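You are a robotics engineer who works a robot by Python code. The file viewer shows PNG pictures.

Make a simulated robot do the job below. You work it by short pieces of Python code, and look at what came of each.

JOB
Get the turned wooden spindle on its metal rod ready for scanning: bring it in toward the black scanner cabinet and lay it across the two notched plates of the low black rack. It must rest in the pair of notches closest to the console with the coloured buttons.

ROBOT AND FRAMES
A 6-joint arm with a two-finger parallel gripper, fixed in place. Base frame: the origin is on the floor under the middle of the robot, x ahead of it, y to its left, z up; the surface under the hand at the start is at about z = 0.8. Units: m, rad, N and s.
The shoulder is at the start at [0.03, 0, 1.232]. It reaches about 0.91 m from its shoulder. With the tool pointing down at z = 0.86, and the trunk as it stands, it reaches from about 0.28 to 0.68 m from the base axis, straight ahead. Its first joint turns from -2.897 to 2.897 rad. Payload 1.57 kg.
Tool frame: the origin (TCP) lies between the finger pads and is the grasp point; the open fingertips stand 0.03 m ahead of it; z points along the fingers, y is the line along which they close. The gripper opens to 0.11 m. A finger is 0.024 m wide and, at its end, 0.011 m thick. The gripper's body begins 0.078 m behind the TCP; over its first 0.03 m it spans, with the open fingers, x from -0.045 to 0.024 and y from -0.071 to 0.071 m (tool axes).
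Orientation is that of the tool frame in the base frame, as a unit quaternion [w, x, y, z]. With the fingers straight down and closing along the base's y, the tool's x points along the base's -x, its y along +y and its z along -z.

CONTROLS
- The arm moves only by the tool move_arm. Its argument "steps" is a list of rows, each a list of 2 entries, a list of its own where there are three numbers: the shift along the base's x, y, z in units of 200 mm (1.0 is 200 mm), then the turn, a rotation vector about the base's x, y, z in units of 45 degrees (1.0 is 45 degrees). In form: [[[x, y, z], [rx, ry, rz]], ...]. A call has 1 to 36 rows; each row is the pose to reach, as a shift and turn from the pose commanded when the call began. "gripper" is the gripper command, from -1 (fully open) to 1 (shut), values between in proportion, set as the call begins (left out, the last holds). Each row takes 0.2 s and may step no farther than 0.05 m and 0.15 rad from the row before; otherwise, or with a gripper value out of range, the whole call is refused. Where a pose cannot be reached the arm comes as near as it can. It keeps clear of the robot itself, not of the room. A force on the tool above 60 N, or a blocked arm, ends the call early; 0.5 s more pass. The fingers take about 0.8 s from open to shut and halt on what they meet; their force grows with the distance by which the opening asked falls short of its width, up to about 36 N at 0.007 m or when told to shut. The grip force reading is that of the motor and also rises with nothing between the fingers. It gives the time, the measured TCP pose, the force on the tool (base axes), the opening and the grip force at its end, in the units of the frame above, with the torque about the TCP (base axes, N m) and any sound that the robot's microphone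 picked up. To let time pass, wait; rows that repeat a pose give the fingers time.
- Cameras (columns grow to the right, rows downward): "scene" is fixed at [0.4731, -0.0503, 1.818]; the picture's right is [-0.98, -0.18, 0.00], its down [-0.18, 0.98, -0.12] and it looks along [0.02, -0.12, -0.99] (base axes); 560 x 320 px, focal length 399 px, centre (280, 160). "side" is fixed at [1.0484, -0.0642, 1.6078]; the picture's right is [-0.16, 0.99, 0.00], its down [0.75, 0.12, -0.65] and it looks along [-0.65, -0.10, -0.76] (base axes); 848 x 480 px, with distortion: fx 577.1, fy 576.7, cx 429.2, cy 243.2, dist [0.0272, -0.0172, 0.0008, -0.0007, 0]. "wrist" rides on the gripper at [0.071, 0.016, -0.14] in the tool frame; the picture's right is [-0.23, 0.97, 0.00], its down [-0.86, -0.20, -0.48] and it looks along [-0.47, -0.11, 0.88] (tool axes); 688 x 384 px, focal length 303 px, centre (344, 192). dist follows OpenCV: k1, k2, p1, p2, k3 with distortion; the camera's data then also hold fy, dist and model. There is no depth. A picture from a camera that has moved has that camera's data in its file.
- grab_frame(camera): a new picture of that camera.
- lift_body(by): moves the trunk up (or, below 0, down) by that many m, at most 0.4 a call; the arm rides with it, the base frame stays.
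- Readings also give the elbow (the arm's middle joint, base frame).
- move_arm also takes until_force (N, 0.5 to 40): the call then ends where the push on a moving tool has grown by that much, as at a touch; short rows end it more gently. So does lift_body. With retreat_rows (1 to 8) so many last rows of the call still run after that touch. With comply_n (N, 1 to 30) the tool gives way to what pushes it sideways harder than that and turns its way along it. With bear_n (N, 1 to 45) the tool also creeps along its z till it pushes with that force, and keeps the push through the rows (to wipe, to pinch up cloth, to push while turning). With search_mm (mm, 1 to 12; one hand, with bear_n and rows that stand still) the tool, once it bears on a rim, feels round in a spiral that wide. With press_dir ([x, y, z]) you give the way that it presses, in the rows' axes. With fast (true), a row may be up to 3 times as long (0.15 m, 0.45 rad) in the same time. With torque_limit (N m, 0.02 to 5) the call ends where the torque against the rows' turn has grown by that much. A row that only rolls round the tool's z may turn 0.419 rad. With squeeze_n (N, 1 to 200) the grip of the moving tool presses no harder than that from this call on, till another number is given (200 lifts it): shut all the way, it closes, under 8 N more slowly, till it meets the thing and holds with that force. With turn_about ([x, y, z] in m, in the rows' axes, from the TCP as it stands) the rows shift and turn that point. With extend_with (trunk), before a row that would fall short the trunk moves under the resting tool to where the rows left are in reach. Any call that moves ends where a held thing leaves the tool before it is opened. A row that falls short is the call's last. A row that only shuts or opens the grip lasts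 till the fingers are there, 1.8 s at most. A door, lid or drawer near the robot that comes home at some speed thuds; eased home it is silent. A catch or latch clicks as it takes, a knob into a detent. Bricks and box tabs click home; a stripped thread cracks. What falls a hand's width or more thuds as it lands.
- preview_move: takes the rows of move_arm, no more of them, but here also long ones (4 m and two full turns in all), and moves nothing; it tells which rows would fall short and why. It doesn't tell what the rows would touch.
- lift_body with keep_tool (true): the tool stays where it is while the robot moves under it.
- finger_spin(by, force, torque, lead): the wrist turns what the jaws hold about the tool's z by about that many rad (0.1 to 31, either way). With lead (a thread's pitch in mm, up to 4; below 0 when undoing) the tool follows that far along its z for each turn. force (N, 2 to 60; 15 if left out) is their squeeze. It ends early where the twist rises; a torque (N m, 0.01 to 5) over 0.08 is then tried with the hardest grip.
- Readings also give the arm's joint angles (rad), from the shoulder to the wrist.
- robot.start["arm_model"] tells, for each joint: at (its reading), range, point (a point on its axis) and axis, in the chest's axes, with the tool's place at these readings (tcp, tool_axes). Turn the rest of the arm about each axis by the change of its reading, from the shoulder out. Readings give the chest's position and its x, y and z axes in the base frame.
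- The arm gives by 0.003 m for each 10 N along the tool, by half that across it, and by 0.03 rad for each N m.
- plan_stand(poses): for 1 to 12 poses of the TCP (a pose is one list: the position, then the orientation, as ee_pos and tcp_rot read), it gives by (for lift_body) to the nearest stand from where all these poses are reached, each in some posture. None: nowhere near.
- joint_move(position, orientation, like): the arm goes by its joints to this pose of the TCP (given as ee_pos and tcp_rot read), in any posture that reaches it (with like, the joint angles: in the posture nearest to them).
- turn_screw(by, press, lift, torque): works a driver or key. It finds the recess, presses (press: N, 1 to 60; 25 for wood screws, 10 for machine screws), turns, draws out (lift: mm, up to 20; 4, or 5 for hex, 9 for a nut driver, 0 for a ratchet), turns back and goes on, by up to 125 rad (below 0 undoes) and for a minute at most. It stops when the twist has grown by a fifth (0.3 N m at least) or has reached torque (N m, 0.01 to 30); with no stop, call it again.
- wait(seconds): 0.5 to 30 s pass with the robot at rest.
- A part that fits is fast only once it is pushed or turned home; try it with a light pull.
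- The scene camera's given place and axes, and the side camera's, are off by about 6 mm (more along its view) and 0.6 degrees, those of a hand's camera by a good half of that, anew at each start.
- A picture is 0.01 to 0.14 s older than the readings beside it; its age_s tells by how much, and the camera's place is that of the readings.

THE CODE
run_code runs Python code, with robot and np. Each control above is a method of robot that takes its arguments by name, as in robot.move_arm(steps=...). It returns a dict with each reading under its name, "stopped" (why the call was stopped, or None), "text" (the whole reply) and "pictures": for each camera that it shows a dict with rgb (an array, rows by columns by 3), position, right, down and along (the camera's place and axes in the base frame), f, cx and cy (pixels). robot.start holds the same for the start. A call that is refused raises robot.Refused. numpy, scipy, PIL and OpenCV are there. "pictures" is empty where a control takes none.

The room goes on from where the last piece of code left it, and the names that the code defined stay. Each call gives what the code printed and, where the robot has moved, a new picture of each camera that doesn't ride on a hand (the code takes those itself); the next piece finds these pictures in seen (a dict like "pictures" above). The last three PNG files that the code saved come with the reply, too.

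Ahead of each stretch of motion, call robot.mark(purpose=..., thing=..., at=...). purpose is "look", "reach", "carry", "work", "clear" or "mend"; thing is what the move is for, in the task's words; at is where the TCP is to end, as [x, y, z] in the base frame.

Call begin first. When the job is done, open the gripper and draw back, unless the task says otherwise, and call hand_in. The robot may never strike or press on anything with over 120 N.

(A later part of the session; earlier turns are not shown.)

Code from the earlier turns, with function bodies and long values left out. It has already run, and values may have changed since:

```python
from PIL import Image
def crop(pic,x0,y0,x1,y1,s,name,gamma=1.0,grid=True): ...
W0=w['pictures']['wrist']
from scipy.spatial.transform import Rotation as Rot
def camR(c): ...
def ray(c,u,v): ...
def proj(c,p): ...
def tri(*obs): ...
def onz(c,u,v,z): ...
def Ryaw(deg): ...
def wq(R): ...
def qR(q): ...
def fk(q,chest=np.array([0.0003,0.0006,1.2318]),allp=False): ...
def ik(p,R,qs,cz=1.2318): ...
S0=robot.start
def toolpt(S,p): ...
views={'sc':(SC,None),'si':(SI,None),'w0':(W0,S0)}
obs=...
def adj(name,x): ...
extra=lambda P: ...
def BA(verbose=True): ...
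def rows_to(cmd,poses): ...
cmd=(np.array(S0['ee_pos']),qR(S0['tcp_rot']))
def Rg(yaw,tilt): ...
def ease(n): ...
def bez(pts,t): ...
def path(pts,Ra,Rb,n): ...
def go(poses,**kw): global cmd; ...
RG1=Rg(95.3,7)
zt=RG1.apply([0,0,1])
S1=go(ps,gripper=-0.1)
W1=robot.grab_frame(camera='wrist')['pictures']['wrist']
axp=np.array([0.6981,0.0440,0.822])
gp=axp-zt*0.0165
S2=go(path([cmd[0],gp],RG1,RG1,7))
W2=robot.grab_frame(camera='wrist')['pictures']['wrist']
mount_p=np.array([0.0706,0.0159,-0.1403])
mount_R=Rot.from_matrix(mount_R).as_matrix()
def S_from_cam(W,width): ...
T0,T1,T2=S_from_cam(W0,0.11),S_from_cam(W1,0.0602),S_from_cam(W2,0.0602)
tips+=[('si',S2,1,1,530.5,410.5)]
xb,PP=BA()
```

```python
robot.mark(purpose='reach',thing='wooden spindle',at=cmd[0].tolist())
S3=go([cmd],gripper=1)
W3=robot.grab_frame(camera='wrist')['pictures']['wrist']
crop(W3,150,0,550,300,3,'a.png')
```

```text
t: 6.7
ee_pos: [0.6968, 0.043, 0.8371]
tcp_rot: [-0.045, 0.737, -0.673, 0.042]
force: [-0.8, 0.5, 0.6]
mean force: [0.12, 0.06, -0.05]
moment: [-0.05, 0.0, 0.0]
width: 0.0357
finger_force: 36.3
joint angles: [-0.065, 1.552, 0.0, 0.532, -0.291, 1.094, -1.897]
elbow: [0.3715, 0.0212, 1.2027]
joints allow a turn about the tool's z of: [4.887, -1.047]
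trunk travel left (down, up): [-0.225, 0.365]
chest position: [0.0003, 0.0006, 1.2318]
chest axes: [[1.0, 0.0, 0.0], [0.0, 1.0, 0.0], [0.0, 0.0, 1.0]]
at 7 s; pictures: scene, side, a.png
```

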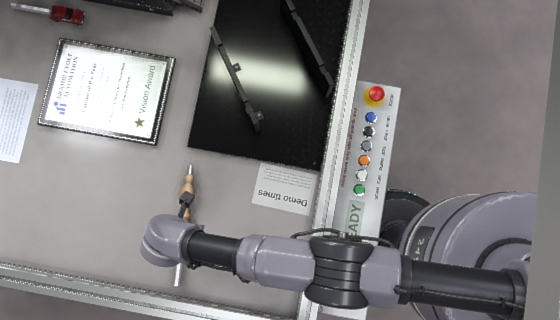

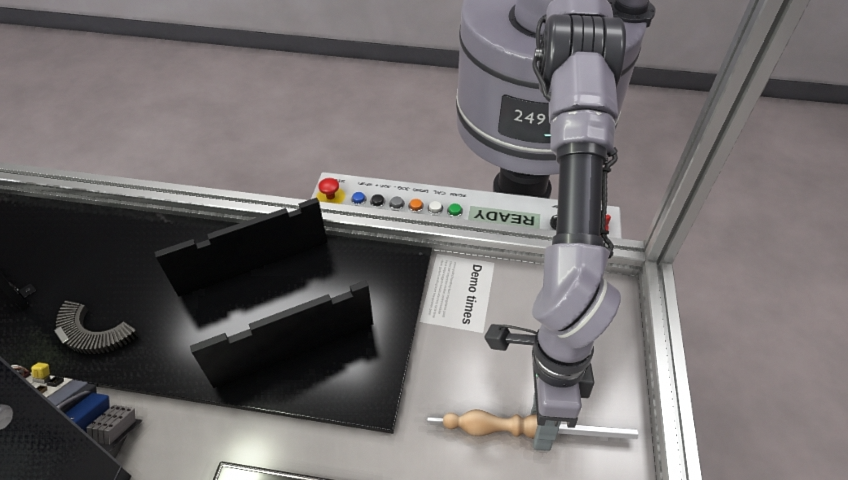

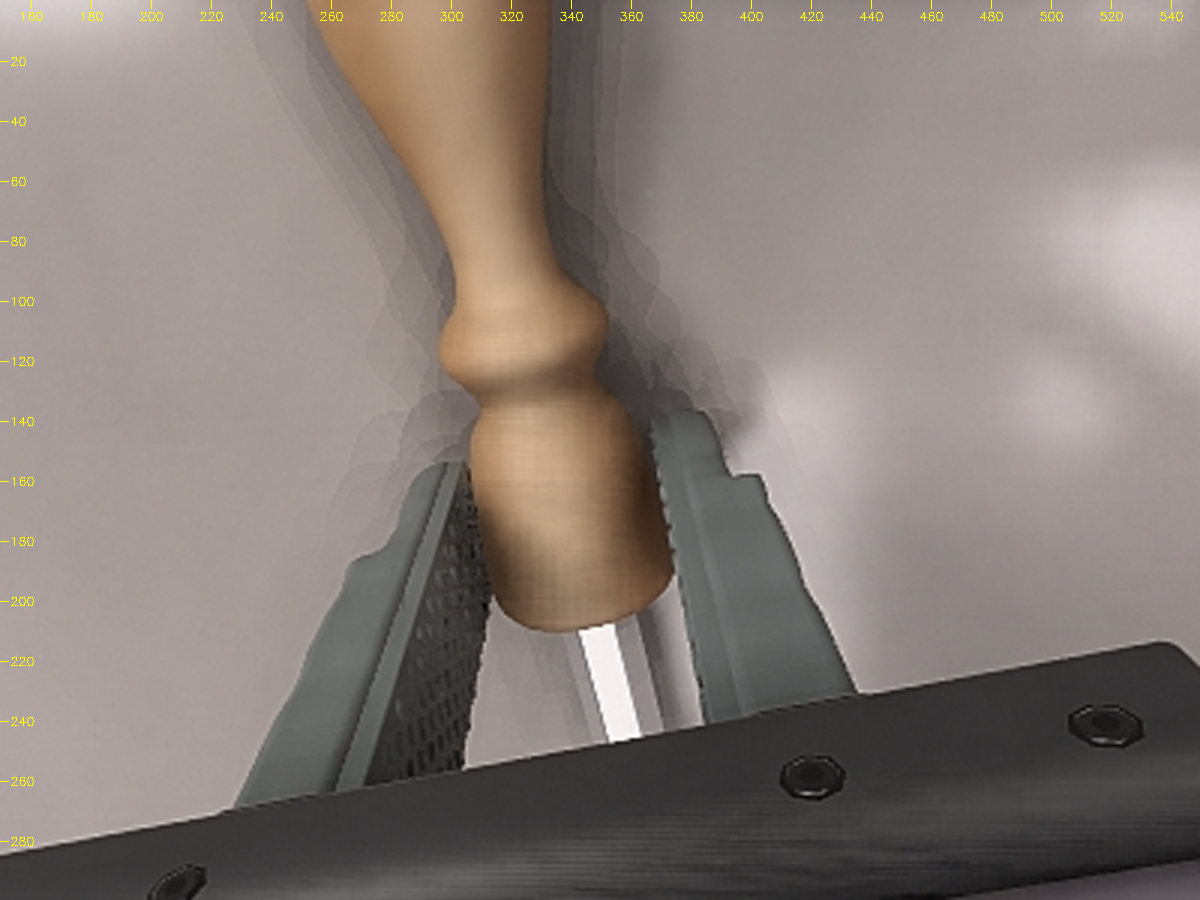

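```python
def path2(pts,a,b,n,delay=0.0):
    out=[]
    for t in ease(n):
        s=np.clip((t-delay)/(1-delay),0,1)
        out.append((bez(pts,t),Rg(a[0]+(b[0]-a[0])*s,a[1]+(b[1]-a[1])*s)))
    return out
p0=cmd[0]
mid=np.array([0.612,-0.165,1.0])
ps=path2([p0,p0+[-0.012,0,0.15],[0.655,-0.05,1.01],mid],(95.3,7),(56,0),15,0.2)
for p,R in ps: print(p,p+R.apply([0.161,0,0.018]),p+R.apply([-0.132,0,0.014]))
print(robot.preview_move(steps=rows_to(cmd,ps))['text'])
robot.mark(purpose='carry',thing='wooden spindle',at=mid.tolist())
S4=go(ps)
W4=robot.grab_frame(camera='wrist')['pictures']['wrist']
crop(W4,0,0,688,384,2,'a.png',0.8)
```

```text
[0.6949 0.0435 0.8522] [ 0.712  -0.1166  0.8344] [0.6844 0.1751 0.8383]
[0.693  0.0421 0.8713] [ 0.71   -0.118   0.8534] [0.6825 0.1737 0.8574]
[0.6902 0.0387 0.8933] [ 0.7072 -0.1214  0.8754] [0.6797 0.1703 0.8794]
[0.6865 0.0324 0.916 ] [ 0.7025 -0.1279  0.8981] [0.6768 0.164  0.9021]
[0.6817 0.0226 0.9376] [ 0.6868 -0.1383  0.9197] [0.6807 0.1546 0.9237]
[0.676  0.0092 0.9568] [ 0.6693 -0.1517  0.9389] [0.6842 0.1409 0.9429]
[ 0.6693 -0.0078  0.9726] [ 0.6504 -0.1677  0.9547] [0.6872 0.123  0.9587]
[ 0.6618 -0.0278  0.9848] [ 0.6307 -0.1858  0.9668] [0.6893 0.1013 0.9708]
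[ 0.6537 -0.0501  0.9933] [ 0.6107 -0.2052  0.9753] [0.6906 0.0767 0.9793]
[ 0.6453 -0.0735  0.9986] [ 0.591  -0.225   0.9806] [0.691  0.0504 0.9846]
[ 0.6369 -0.0968  1.0013] [ 0.5724 -0.2444  0.9833] [0.6906 0.0237 0.9873]
[ 0.629  -0.1189  1.0021] [ 0.5556 -0.2622  0.9841] [ 0.6896 -0.0017  0.9881]
[ 0.6218 -0.1384  1.0017] [ 0.5411 -0.2777  0.9837] [ 0.6883 -0.0244  0.9877]
[ 0.616  -0.1542  1.0009] [ 0.5297 -0.2901  0.9829] [ 0.6869 -0.0428  0.9869]
[ 0.612 -0.165  1.   ] [ 0.522  -0.2985  0.982 ] [ 0.6858 -0.0556  0.986 ]
every row is in reach
t: 10.1
ee_pos: [0.6126, -0.1652, 1.0007]
tcp_rot: [-0.003, -0.469, 0.883, 0.002]
force: [0.1, 0.1, -0.9]
moment: [0.02, -0.03, -0.01]
width: 0.0357
finger_force: 35.2
joint angles: [0.276, 1.038, 0.0, 1.07, -0.337, 1.22, -1.588]
elbow: [0.3293, -0.0875, 1.3768]
joints allow a turn about the tool's z of: [4.538, -1.396]
trunk travel left (down, up): [-0.225, 0.365]
chest position: [0.0007, 0.0005, 1.2318]
chest axes: [[1.0, 0.0, -0.0003], [0.0, 1.0, 0.0001], [0.0003, -0.0001, 1.0]]
at 10 s; pictures: scene, side, a.png
```

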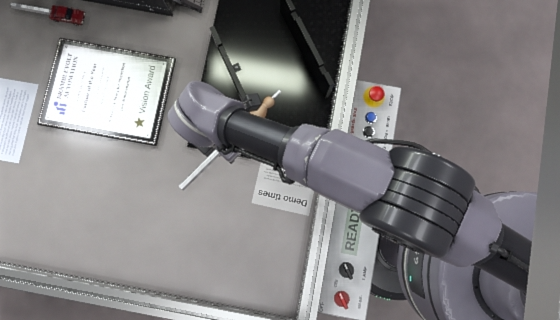

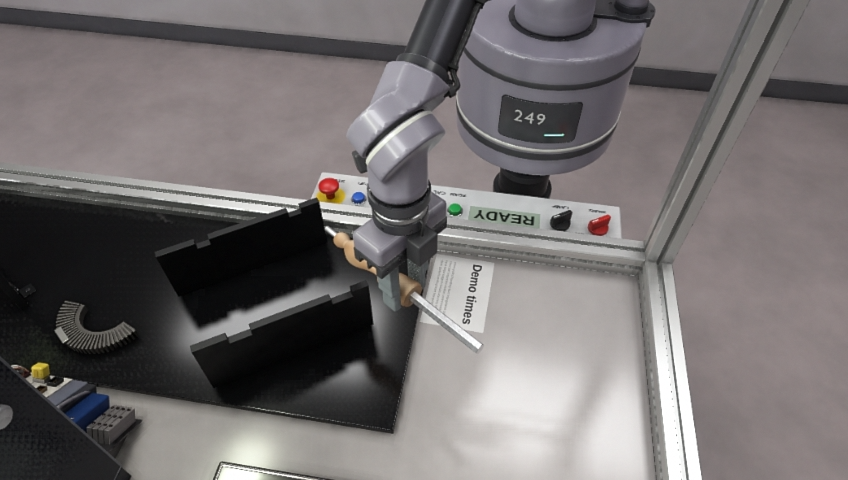

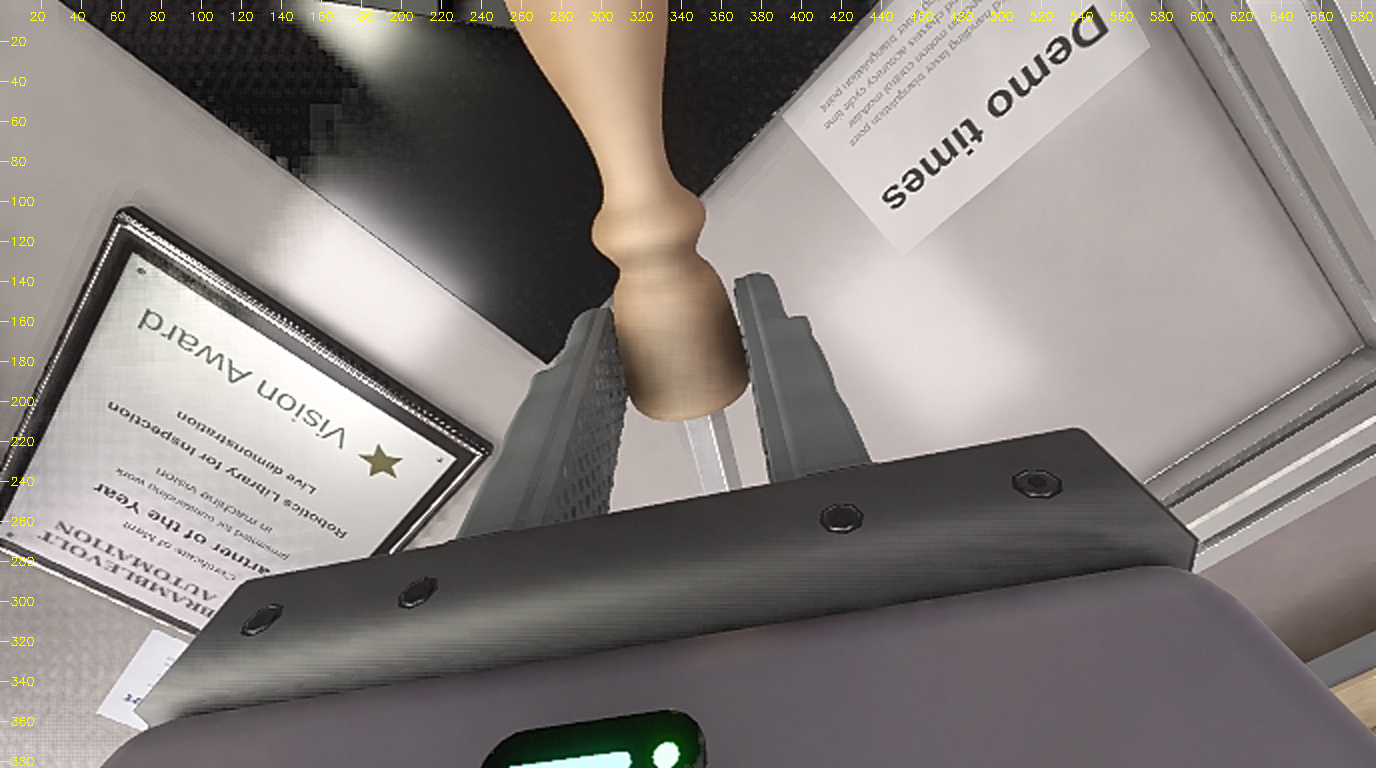

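```python
P4=dict(seen)
def avg(cam,n=5):
    L=[robot.grab_frame(camera=cam)['pictures'][cam] for _ in range(n)]
    c=dict(L[0]);c['rgb']=np.mean([l['rgb'] for l in L],0).astype(np.uint8);return c
SI4,SC4=avg('side'),avg('scene')
crop(SI4,275,190,365,270,12,'a.png',0.7)
crop(SC4,245,55,340,125,12,'b.png',0.7)
crop(SI4,445,315,495,360,12,'t1.png');crop(SC4,170,155,220,200,12,'t2.png')
Image.fromarray(np.hstack([np.array(Image.open('t1.png')),np.array(Image.open('t2.png'))])).save('c.png')
import os;os.remove('t1.png');os.remove('t2.png')
for n,t in [('thin',[0.1608,0,0.0199]),('ball',[0.1273,0,0.0162]),('thick',[-0.1323,0,0.0139])]:
    p=toolpt(S4,t);print(n,proj(adj('si',xb),p),proj(adj('sc',xb),p))
```

```text
thin [324.7643 228.28  ] [279.0133  89.791 ]
ball [339.737  238.7112] [267.9414 100.2135]
thick [480.0385 348.9675] [179.4653 187.3981]
at 10 s; pictures: a.png, b.png, c.png
```

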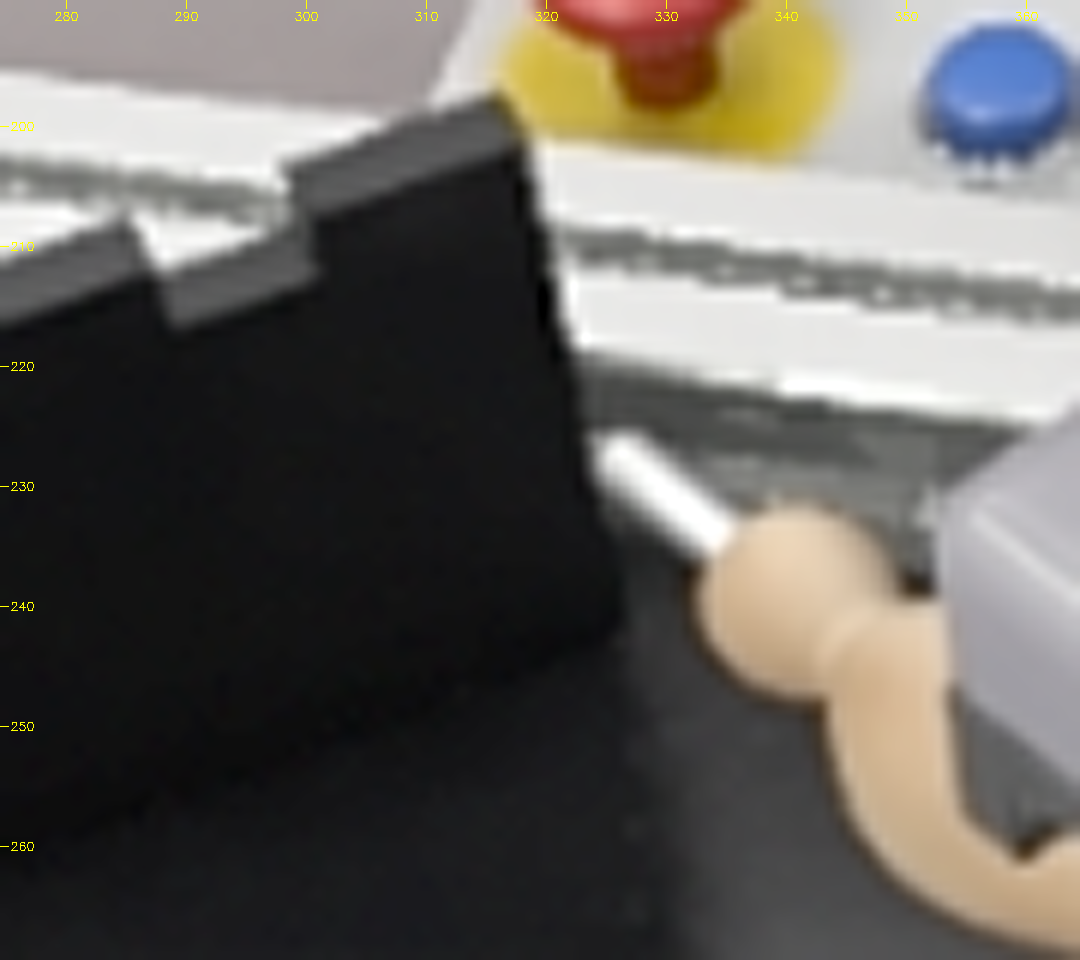

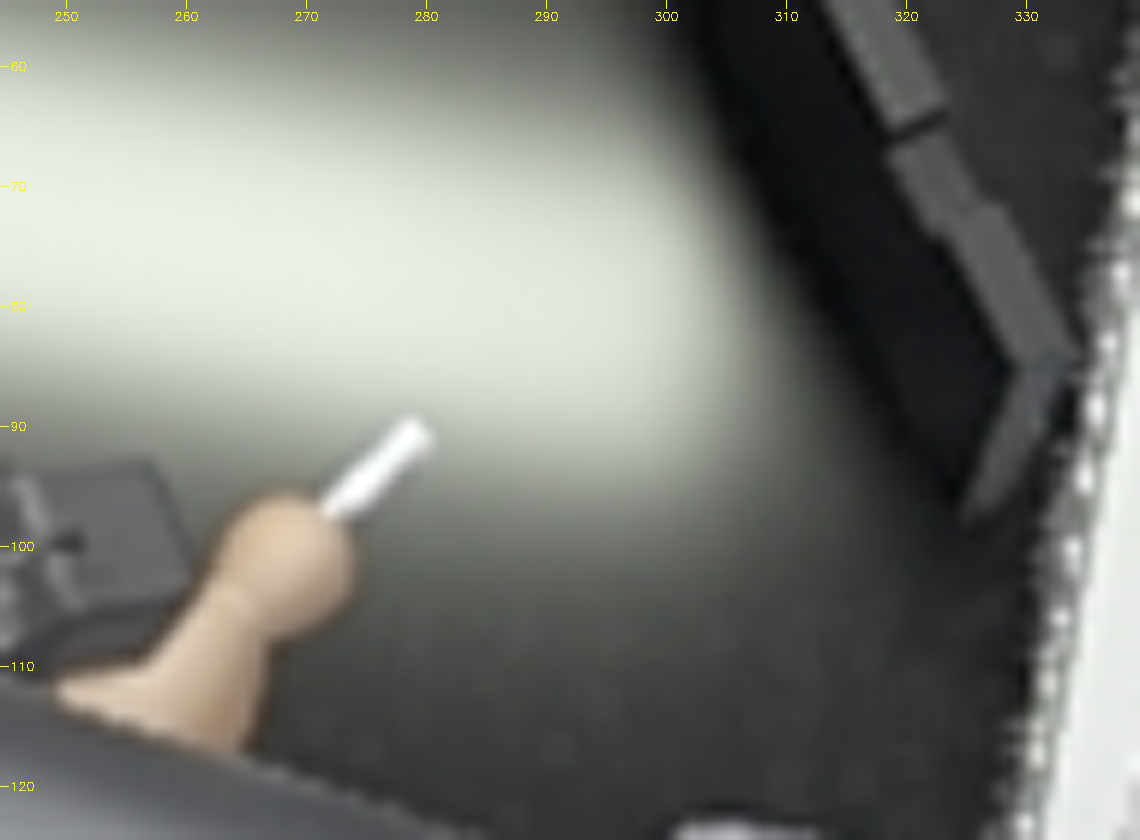

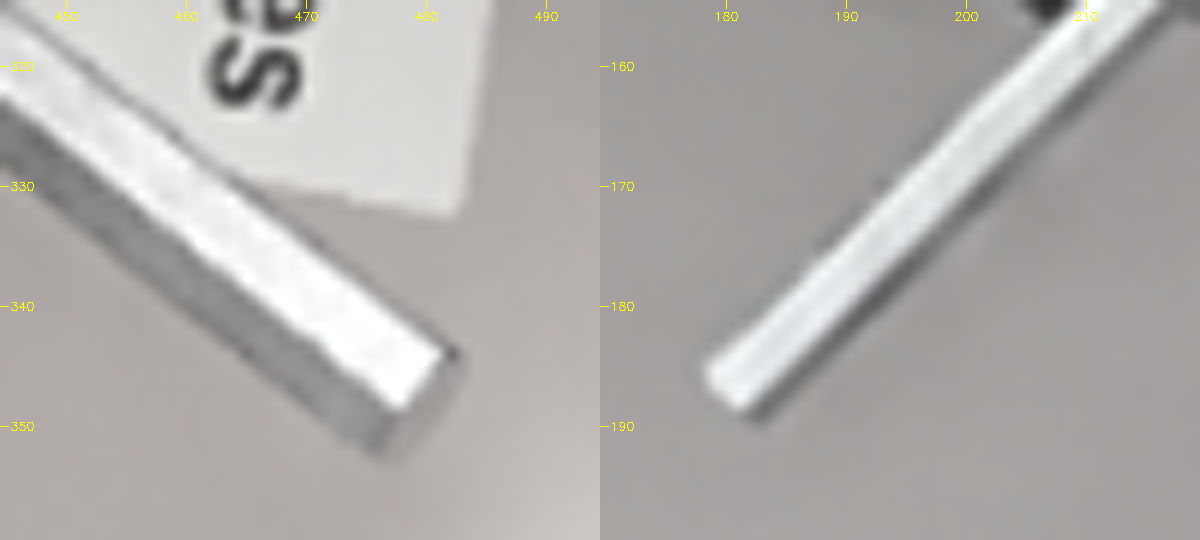

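```python
views['w4']=(W4,S4)
T4=S_from_cam(W4,0.0357)
for n in ['pap1','pap2']: print(n,proj(adj('w4',xb),PP[n]))
obs['pap1']['w4']=(450.3,127);obs['pap2']['w4']=(390.7,56)
obs['star']={'sc':(139,122.3),'w4':(189.5,230)}
obs['h_thin']={'sc':(279.8,90),'si':(325.2,228)}
obs['h_ball']={'sc':(268.3,101.3),'si':(340.8,239.5)}
obs['h_thick']={'sc':(180.4,187.6),'si':(479.8,348.5)}
def meanS(*Ss):
    return {'ee_pos':np.mean([s['ee_pos'] for s in Ss],0),'tcp_rot':wq(Rot.concatenate([qR(s['tcp_rot']) for s in Ss]).mean())}
M2=meanS(S2,S3,T2,S_from_cam(W3,0),{'ee_pos':gp,'tcp_rot':wq(RG1)});M4=meanS(S4,T4,{'ee_pos':mid,'tcp_rot':wq(Rg(56,0))})
def intool(M,p): return qR(M['tcp_rot']).inv().apply(p-M['ee_pos'])
def extra(P):
    return np.concatenate([(intool(M4,P['h_'+n])-intool(M2,P[n])+[0.0005,0.0004,0])/0.0015 for n in ['thin','ball','thick']])
xb,PP=BA()
for n in ['thin','ball','thick']: print(n,intool(M2,PP[n]),intool(M4,PP['h_'+n]))
nN=(PP['N_Al_n']+PP['N_Al_f']+PP['N_Ar_n']+PP['N_Arb_f'])/4
tF=PP['F_Al_f']-PP['F_Al_n']
nF=(PP['F_Al_n']+PP['F_Ar_n'])/2+tF/2
print('notches',nN,nF,np.linalg.norm((nF-nN)[:2]),np.degrees(np.arctan2(*(nF-nN)[1::-1])))
print('widths',np.linalg.norm(PP['N_Al_n']-PP['N_Ar_n']),np.linalg.norm(PP['F_Al_n']-PP['F_Ar_n']))
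d=PP['F_end_n']-PP['F_Bl_n'];print(np.degrees(np.arctan2(d[1],d[0]))-90)
d=PP['N_end_n']-PP['N_Bl_n'];print(np.degrees(np.arctan2(d[1],d[0]))-90)
```

```text
pap1 [451.1    129.4868]
pap2 [390.9694  59.5465]
res ring w1 [-1.679 -0.408]
res pap1 si [-1.2892  0.211 ]
res pap2 w0 [-0.3999 -1.089 ]
res wend w1 [-1.9165 -0.2111]
tip w0 1 -1 [ 0.1921 -0.4055]
tip w0 -1 -1 [ 0.5598 -0.3561]
tip w0 1 1 [-0.9363  0.2162]
tip w0 -1 1 [0.6884 1.0381]
tip si -1 -1 [0.7224 0.2111]
tip si -1 1 [-0.5228 -0.8797]
tip w1 1 -1 [ 0.5856 -0.4654]
tip w1 -1 -1 [ 0.7309 -0.2187]
tip w1 1 1 [-1.1938  0.3124]
tip si 1 1 [ 0.7589 -0.5449]
tip si 1 1 [ 0.8078 -0.3716]
[-0.0021  0.      0.0062 -0.0027  0.0004  0.002 ] [ 0.0034  0.0022 -0.0009  0.0077  0.0021  0.0047] [ 0.0041 -0.0004  0.0007  0.0003  0.0085 -0.0021] [-0.0004 -0.0027] 36.780634570401205
thin [ 0.7142 -0.1176  0.8164] [0.0008 0.0008 0.0026]
ball [ 0.7107 -0.084   0.8196] [0.0008 0.0007 0.0026]
ring [0.7025 0.0087 0.8215] [0.0006 0.0004 0.0026]
thick [0.6873 0.1748 0.8219] [0.0008 0.0009 0.0026]
mat [ 0.7366 -0.1629  0.8092] [0.0009 0.0009 0.0028]
green [ 0.2884 -0.135   0.8108] [0.0024 0.0015 0.0043]
blue [ 0.2873 -0.3238  0.8081] [0.0025 0.002  0.0044]
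orange [ 0.2882 -0.2101  0.8088] [0.0024 0.0016 0.0043]
bolt1 [ 0.5717 -0.2768  0.8126] [0.0015 0.0027 0.0057]
bolt2 [ 0.6513 -0.3898  0.8176] [0.0018 0.0029 0.0046]
pap1 [ 0.5485 -0.0532  0.8005] [0.0007 0.0008 0.0028]
pap2 [ 0.5437 -0.1577  0.7992] [0.0007 0.0007 0.003 ]
F_end_n [ 0.56   -0.235   0.9195] [0.0008 0.0009 0.0025]
F_end_f [ 0.5689 -0.2289  0.9191] [0.0008 0.0009 0.0025]
F_Al_n [ 0.5927 -0.2823  0.9189] [0.0009 0.001  0.0025]
F_Al_f [ 0.6021 -0.2758  0.9191] [0.0008 0.001  0.0025]
F_Ar_n [ 0.5747 -0.2556  0.9199] [0.0008 0.001  0.0025]
F_Alb_f [ 0.6022 -0.2762  0.9079] [0.0009 0.0011 0.0026]
F_bot_f [ 0.5684 -0.23    0.8118] [0.0009 0.0011 0.003 ]
F_Bl_n [ 0.6791 -0.405   0.9194] [0.0011 0.0013 0.0025]
N_end_n [ 0.4042 -0.3565  0.919 ] [0.0015 0.0016 0.0026]
N_end_f [ 0.4139 -0.3497  0.9191] [0.0015 0.0015 0.0026]
N_Al_n [ 0.4368 -0.3996  0.9192] [0.0015 0.0016 0.0026]
N_Al_f [ 0.4464 -0.3926  0.9192] [0.0015 0.0016 0.0026]
N_Ar_n [ 0.4235 -0.3822  0.9191] [0.0015 0.0016 0.0026]
N_Arb_f [ 0.434  -0.3752  0.9093] [0.0018 0.0018 0.0035]
N_Alb_f [ 0.4463 -0.3923  0.9078] [0.0018 0.0018 0.0035]
N_Bl_n [ 0.5248 -0.5202  0.9192] [0.0016 0.0019 0.0026]
wend [0.6985 0.0556 0.8231] [0.0006 0.0007 0.0025]
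star [ 0.8689 -0.2024  0.8117] [0.003  0.001  0.0044]
h_thin [ 0.5209 -0.2992  0.9797] [0.0011 0.0011 0.0026]
h_ball [ 0.5404 -0.2704  0.9822] [0.0011 0.001  0.0026]
h_thick [ 0.6856 -0.0561  0.9846] [0.0009 0.0008 0.0026]
thin [0.1618 0.0006 0.0214] [0.1622 0.0001 0.0211]
ball [0.1281 0.0005 0.0182] [0.1273 0.0002 0.0186]
thick [-0.1318 -0.0002  0.0156] [-0.1315 -0.0001  0.0156]
notches [ 0.4352 -0.3874  0.9167] [ 0.5884 -0.2657  0.9195] 0.19566325434671172 38.46229458440785
widths 0.021978403741309063 0.03218689820802344
35.02065422167057
36.37523409853388
at 10 s; pictures: none, as the robot has not moved
```

```python
yaw=38.3
RP=Rg(yaw,0)*Rot.from_euler('y',0.4,degrees=True)
print('thin end dz',RP.apply([0.1515,0,0.021]),RP.apply([-0.044,0,0.0172]))
seat=np.array([nN[0],nN[1],0.913])-RP.apply([0.1515,0.0002,0.021])
hv=seat+[0,0,0.032]
print(seat,hv)
ps=path([cmd[0],[0.578,-0.245,1.005],[hv[0],hv[1],1.005],hv],cmd[1],RP,11)
for p,R in ps: print(p)
print(robot.preview_move(steps=rows_to(cmd,ps))['text'])
robot.mark(purpose='carry',thing='wooden spindle',at=hv.tolist())
S5=go(ps)
W5=robot.grab_frame(camera='wrist')['pictures']['wrist']
crop(W5,0,0,688,384,2,'a.png',0.6)
```

```text
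thin end dz [-0.119  -0.094  -0.0199] [ 0.0344  0.0272 -0.0175]
[ 0.5543 -0.2936  0.9329] [ 0.5543 -0.2936  0.9649]
[ 0.6073 -0.1761  1.0007]
[ 0.6002 -0.1925  1.0015]
[ 0.5917 -0.2119  1.0022]
[ 0.5828 -0.232   1.0021]
[ 0.5743 -0.2509  1.0007]
[ 0.5669 -0.2668  0.9975]
[ 0.5613 -0.279   0.9924]
[ 0.5574 -0.2871  0.9855]
[ 0.5553 -0.2915  0.9777]
[ 0.5545 -0.2933  0.9703]
[ 0.5543 -0.2936  0.9649]
every row is in reach
t: 12.7
ee_pos: [0.5542, -0.2951, 0.9657]
tcp_rot: [-0.003, -0.327, 0.945, -0.001]
force: [0.1, -0.2, -0.9]
moment: [0.01, -0.01, 0.0]
width: 0.0357
finger_force: 36.0
joint angles: [0.51, 1.091, 0.0, 1.086, -0.318, 1.138, -1.484]
elbow: [0.3083, -0.1599, 1.3585]
joints allow a turn about the tool's z of: [4.363, -1.396]
trunk travel left (down, up): [-0.225, 0.365]
chest position: [0.0005, 0.0006, 1.2318]
chest axes: [[1.0, 0.0, -0.0002], [0.0, 1.0, 0.0], [0.0002, 0.0, 1.0]]
at 13 s; pictures: scene, side, a.png
```

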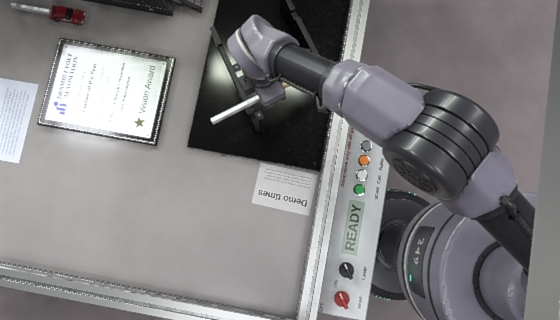

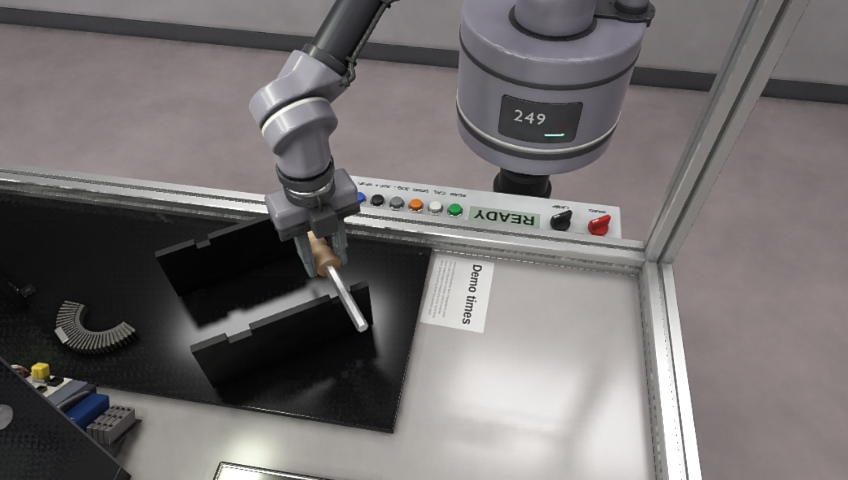

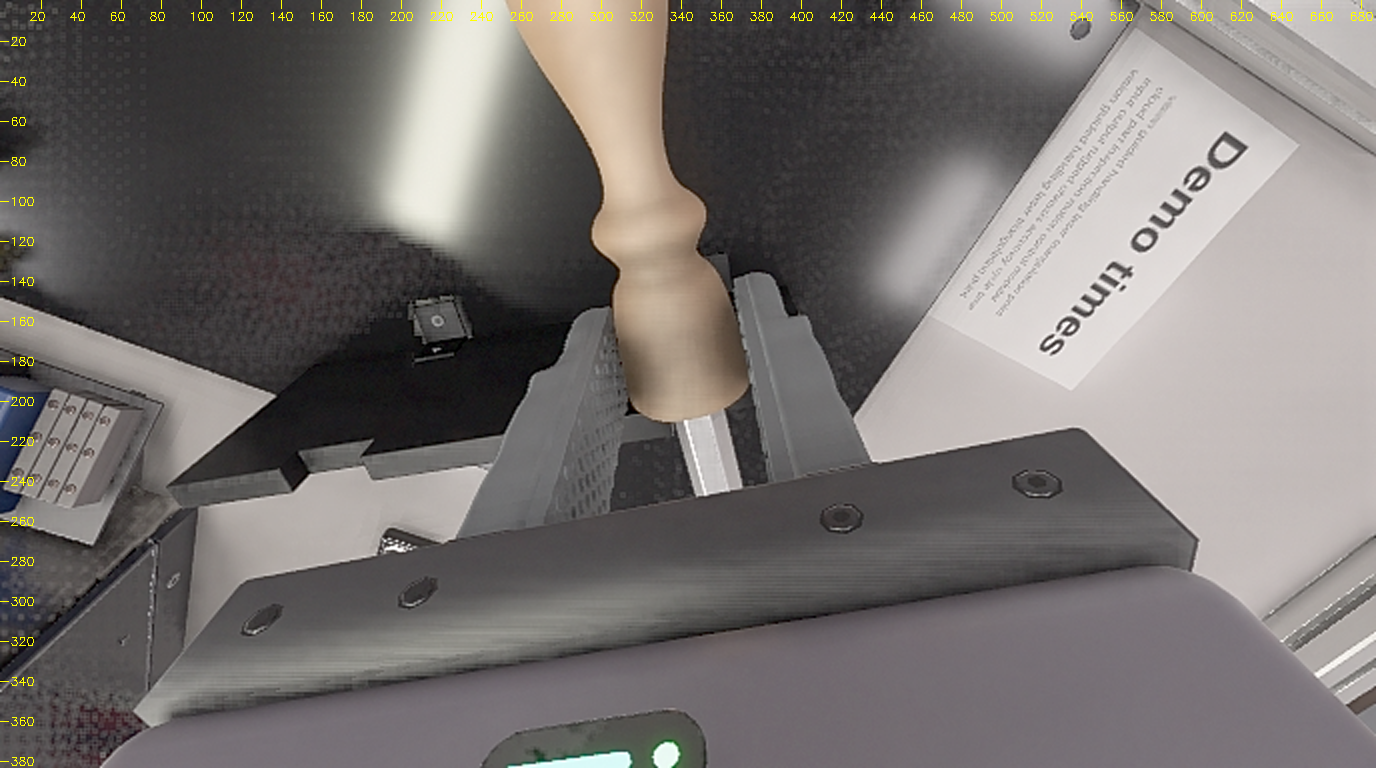

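```python
views['w5']=(W5,S5)
c=adj('w5',xb)
for n in ['F_Al_n','F_Al_f','F_Alb_f','F_Ar_n','F_Bl_n','bolt2','pap1','pap2','F_end_n','F_end_f']: print(n,proj(c,PP[n]))
T5=S_from_cam(W5,0);print(T5)
M5=meanS(S5,T5,{'ee_pos':hv,'tcp_rot':wq(RP)});print(M5)
p=toolpt(M5,[-0.1315,0,0.0156]);print(proj(adj('si',xb),p),proj(adj('sc',xb),p))
crop(W5,290,180,400,260,10,'a.png',0.6)
crop(W5,70,140,260,270,6,'b.png',0.6)
SI5,SC5=avg('side'),avg('scene')
crop(SI5,310,255,390,340,8,'t1.png',0.7);crop(SC5,195,60,275,145,8,'t2.png',0.7)
Image.fromarray(np.hstack([np.array(Image.open('t1.png')),np.array(Image.open('t2.png'))])).save('c.png');os.remove('t1.png');os.remove('t2.png')
```

```text
F_Al_n [332.6887 205.2828]
F_Al_f [335.623  218.6241]
F_Alb_f [335.4333 210.4647]
F_Ar_n [377.7444 199.7906]
F_Bl_n [138.1027 235.6495]
bolt2 [217.1847 161.0354]
pap1 [535.9616 194.9593]
pap2 [461.7963 154.7154]
F_end_n [413.8882 193.7183]
F_end_f [414.6426 206.6106]
{'ee_pos': array([ 0.5546, -0.2938,  0.9647]), 'tcp_rot': [-0.004135617511607205, -0.3269854566981168, 0.9450199737672383, -0.0008105286484889692], 'width': 0}
{'ee_pos': array([ 0.5544, -0.2941,  0.9651]), 'tcp_rot': [0.003477721138176551, 0.3273439993742065, -0.9448983230439364, 0.000985209694010409]}
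[362.7855 327.1134] [211.67   120.8136]
at 13 s; pictures: a.png, b.png, c.png
```

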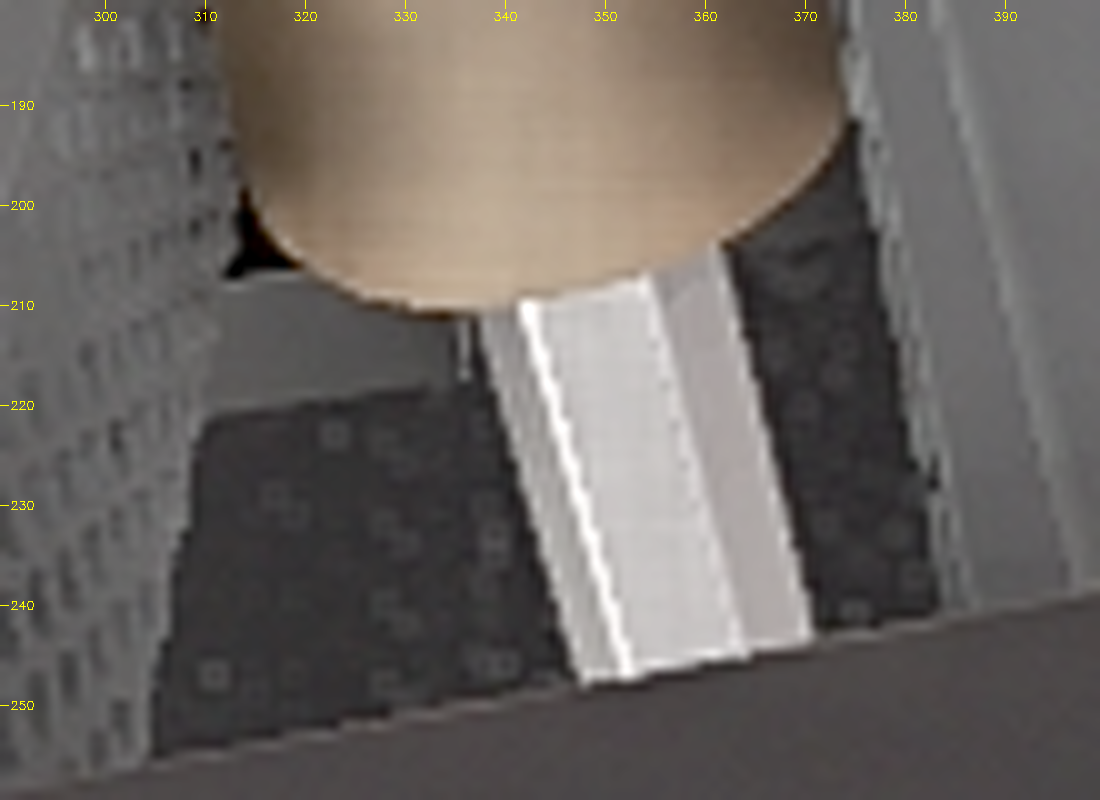

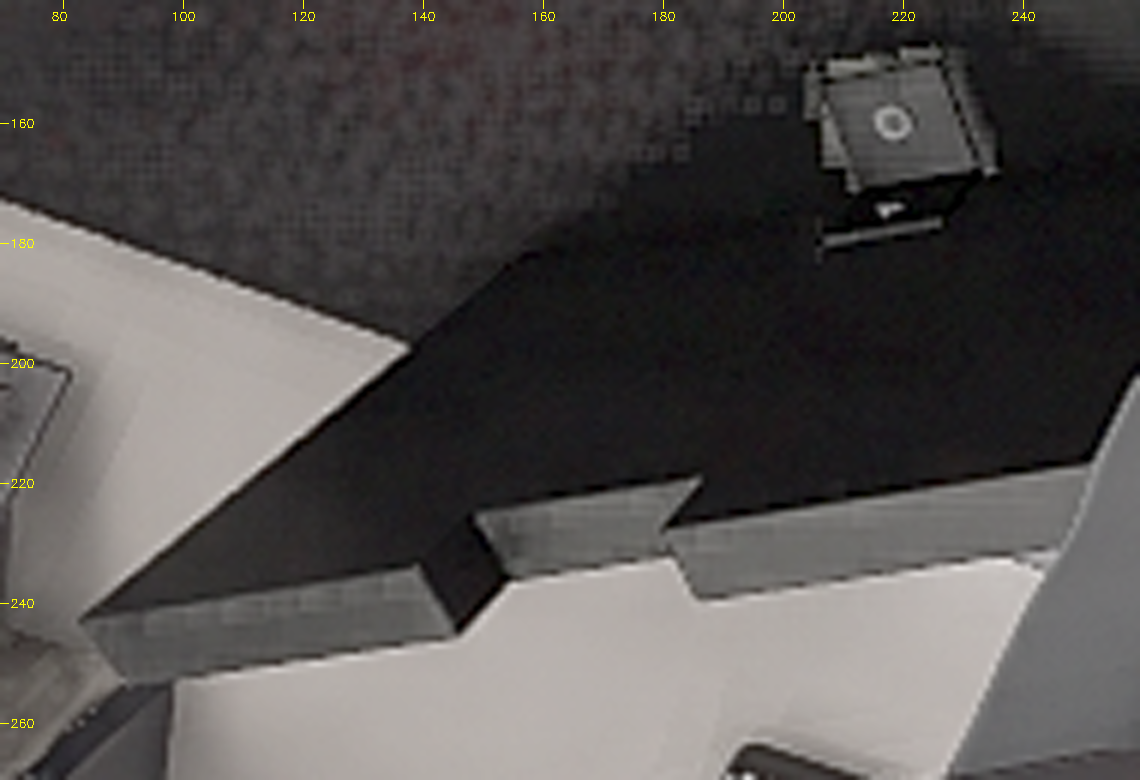

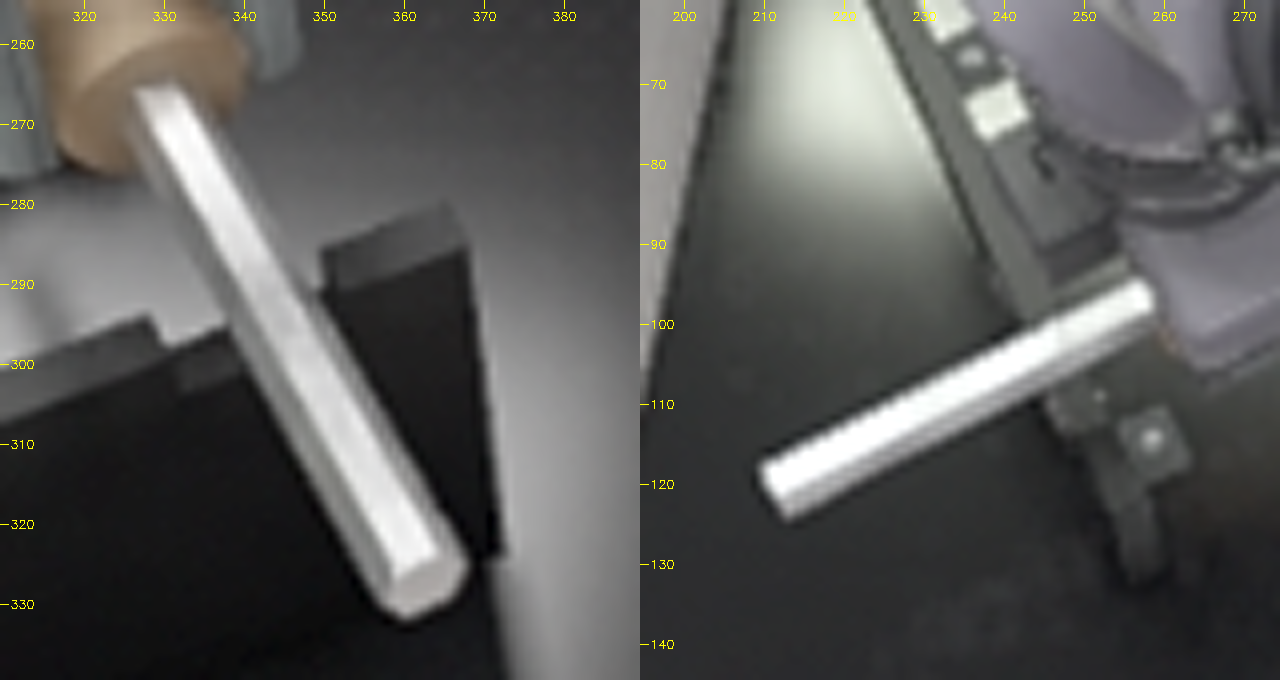

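```python
obs['F_Al_f']['w5']=(336.5,217.7);obs['F_Bl_n']['w5']=(139,233.5);obs['bolt2']['w5']=(218,160);obs['pap1']['w5']=(535.3,194.3)
xb,PP=BA(False)
nN=(PP['N_Al_n']+PP['N_Al_f']+PP['N_Ar_n']+PP['N_Arb_f'])/4
nF=(PP['F_Al_n']+PP['F_Ar_n'])/2+(PP['F_Al_f']-PP['F_Al_n'])/2
print(nN,nF,PP['F_Alb_f'],PP['N_Alb_f'],intool(M5,nN),intool(M5,nF),[intool(M4,PP['h_'+n]) for n in ['thin','ball','thick']])
seat=np.array([nN[0],nN[1],PP['N_Alb_f'][2]+0.0045])-RP.apply([0.1515,0.0002,0.021])
print('seat',seat)
assert np.linalg.norm(seat[:2]-hv[:2])<0.004
zs=seat[2]+np.array([0.026,0.021,0.016,0.012,0.009,0.006,0.004,0.002,0.0005,-0.001,-0.0025,-0.004,-0.0055])
robot.mark(purpose='carry',thing='wooden spindle',at=seat.tolist())
S6=go([(np.array([seat[0],seat[1],z]),RP) for z in zs],until_force=2.5)
W6=robot.grab_frame(camera='wrist')['pictures']['wrist']
crop(W6,150,0,550,300,3,'a.png',0.6)
crop(avg('side'),250,170,400,360,6,'b.png',0.6)
```

```text
[ 0.4343 -0.3872  0.9157] [ 0.5878 -0.2657  0.9187] [ 0.6016 -0.2763  0.9071] [ 0.4454 -0.3922  0.9068] [0.1515 0.0011 0.0505] [-0.0442  0.0017  0.0461] [array([0.1624, 0.0007, 0.0218]), array([0.1275, 0.0006, 0.0192]), array([-0.1314, -0.0001,  0.0159])]
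seat [ 0.5535 -0.2934  0.9312]
t: 15.8
ee_pos: [0.5539, -0.294, 0.931]
tcp_rot: [-0.003, -0.327, 0.945, -0.001]
force: [0.0, -0.5, -0.1]
moment: [0.0, -0.04, -0.04]
width: 0.0357
finger_force: 36.2
joint angles: [0.51, 1.148, 0.0, 1.079, -0.297, 1.072, -1.461]
elbow: [0.3176, -0.1592, 1.339]
joints allow a turn about the tool's z of: [4.363, -1.571]
trunk travel left (down, up): [-0.225, 0.365]
chest position: [0.0003, 0.0006, 1.2318]
chest axes: [[1.0, 0.0, 0.0], [0.0, 1.0, 0.0], [0.0, 0.0, 1.0]]
stopped in row 12: the force on the tool changed by as much as was asked; the commanded pose now lies on the row's line, as far along as the tool got
at 16 s; pictures: scene, side, a.png, b.png
```

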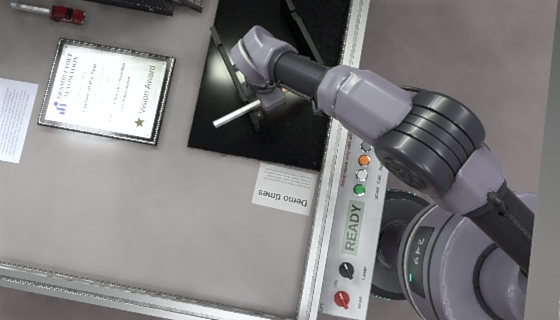

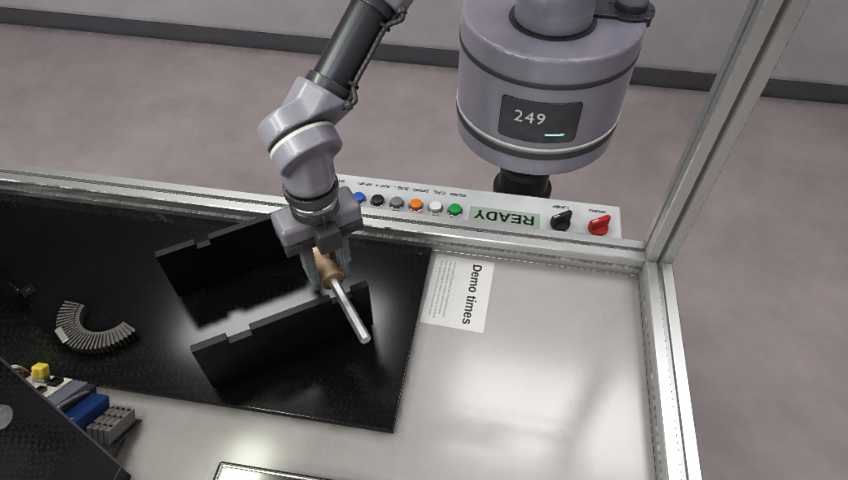

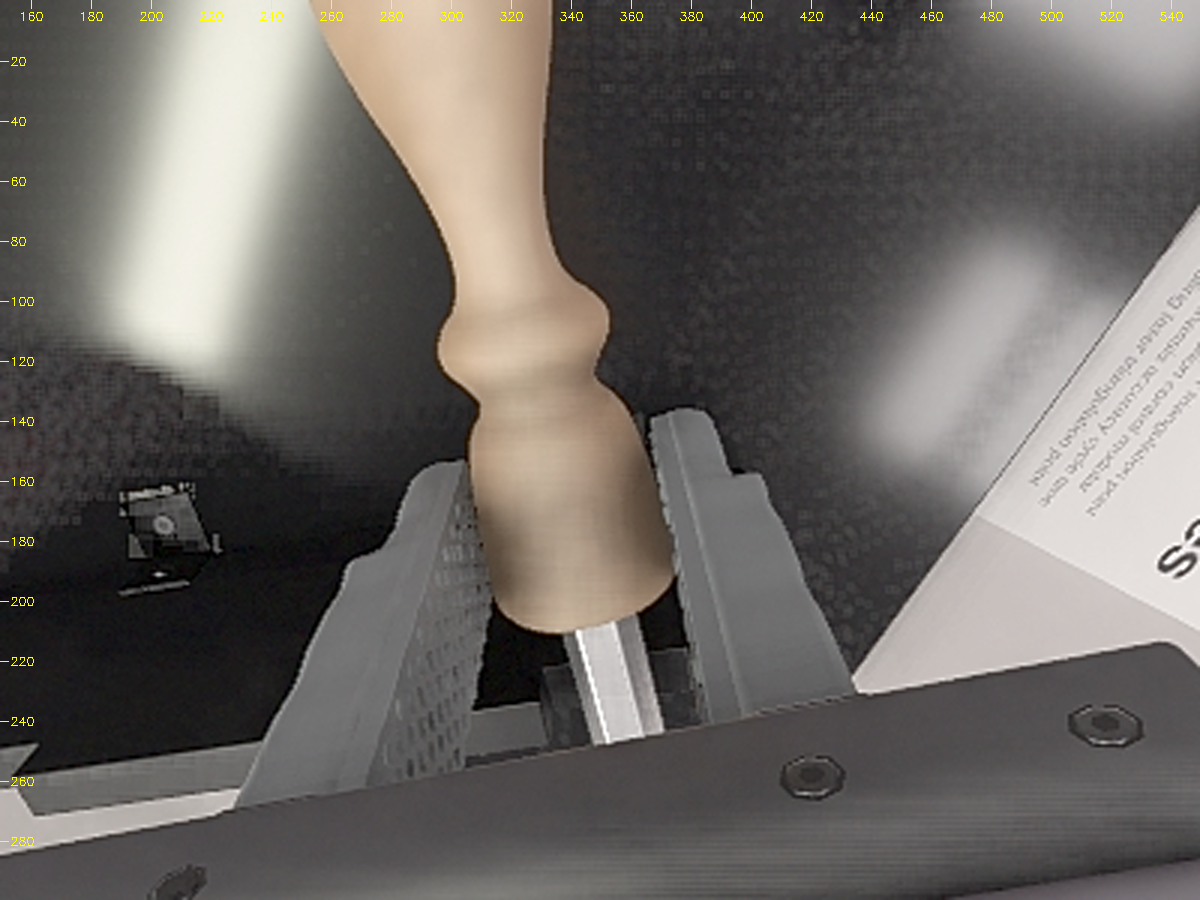

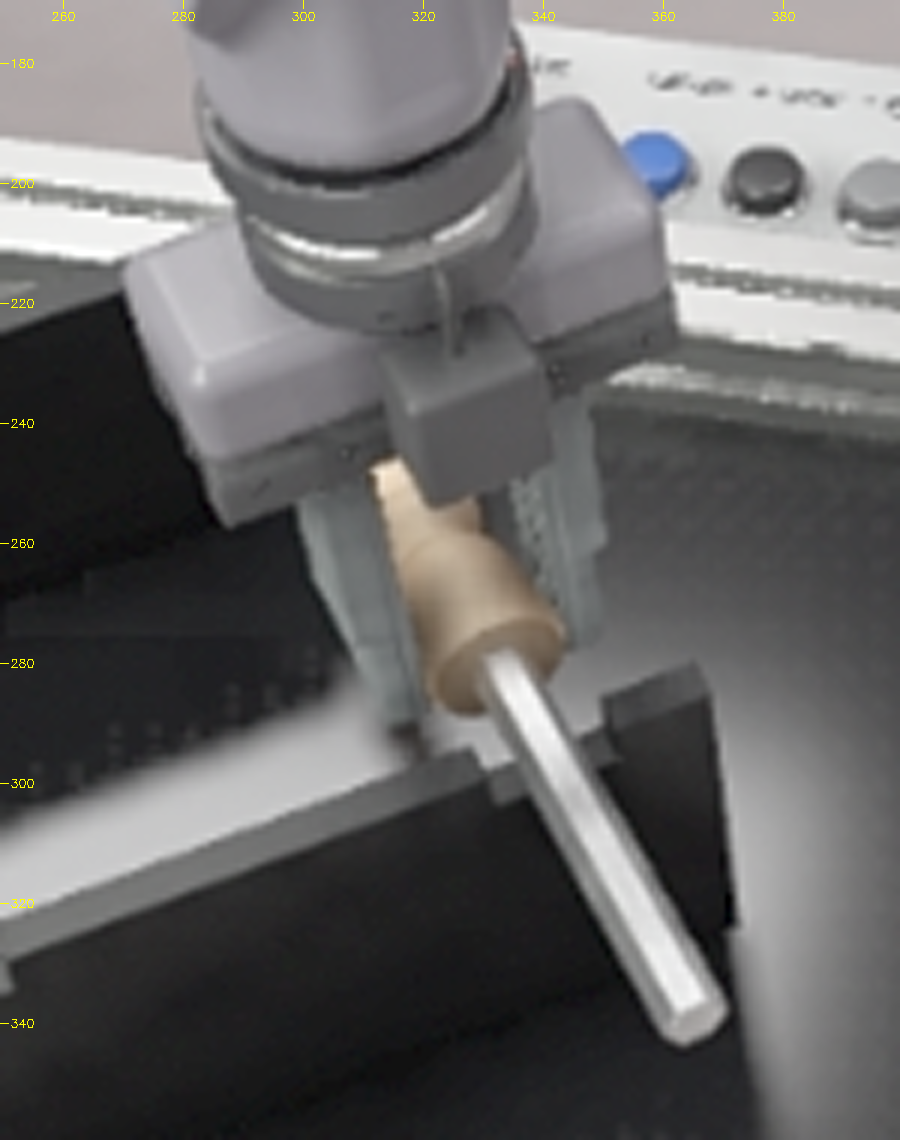

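```python
cmd=(np.array([seat[0],seat[1],0.931]),RP)
end=np.array([0.555,-0.14,1.075])
robot.mark(purpose='clear',thing='wooden spindle',at=end.tolist())
S7=go([cmd],gripper=-0.35)
W7=robot.grab_frame(camera='wrist')['pictures']['wrist']
crop(W7,150,0,550,300,3,'a.png',0.6)
assert S7['width']>0.065
p0=cmd[0]
ps=path([p0,p0+[0,0,0.12],p0+[0,0.02,0.15],end],RP,RP,12)
S8=go(ps,gripper=-1)
SI8,SC8=avg('side'),avg('scene')
crop(SI8,265,185,395,355,7,'b.png',0.7)
crop(SC8,200,45,345,140,8,'c.png',0.7)
```

```text
t: 16.6
ee_pos: [0.552, -0.2937, 0.9301]
tcp_rot: [-0.003, -0.327, 0.945, -0.001]
force: [0.9, 0.4, -0.4]
mean force: [0.48, -0.36, -0.18]
moment: [0.02, 0.0, -0.05]
width: 0.0745
finger_force: 0.0
joint angles: [0.51, 1.147, 0.0, 1.086, -0.297, 1.068, -1.461]
elbow: [0.3152, -0.1626, 1.3382]
joints allow a turn about the tool's z of: [4.363, -1.571]
trunk travel left (down, up): [-0.225, 0.365]
chest position: [0.0003, 0.0006, 1.2318]
chest axes: [[1.0, 0.0, 0.0], [0.0, 1.0, 0.0], [0.0, 0.0, 1.0]]
t: 19.4
ee_pos: [0.5538, -0.1408, 1.076]
tcp_rot: [-0.004, -0.327, 0.945, -0.002]
force: [0.2, 0.7, -0.4]
moment: [-0.01, -0.01, 0.01]
width: 0.1095
finger_force: 0.2
joint angles: [0.258, 0.738, 0.0, 1.408, -0.328, 1.171, -1.243]
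elbow: [0.2783, -0.0659, 1.4618]
joints allow a turn about the tool's z of: [4.189, -1.745]
trunk travel left (down, up): [-0.225, 0.365]
chest position: [0.0003, 0.0004, 1.2318]
chest axes: [[1.0, 0.0, 0.0], [0.0, 1.0, 0.0002], [0.0, -0.0002, 1.0]]
at 19 s; pictures: scene, side, a.png, b.png, c.png
```

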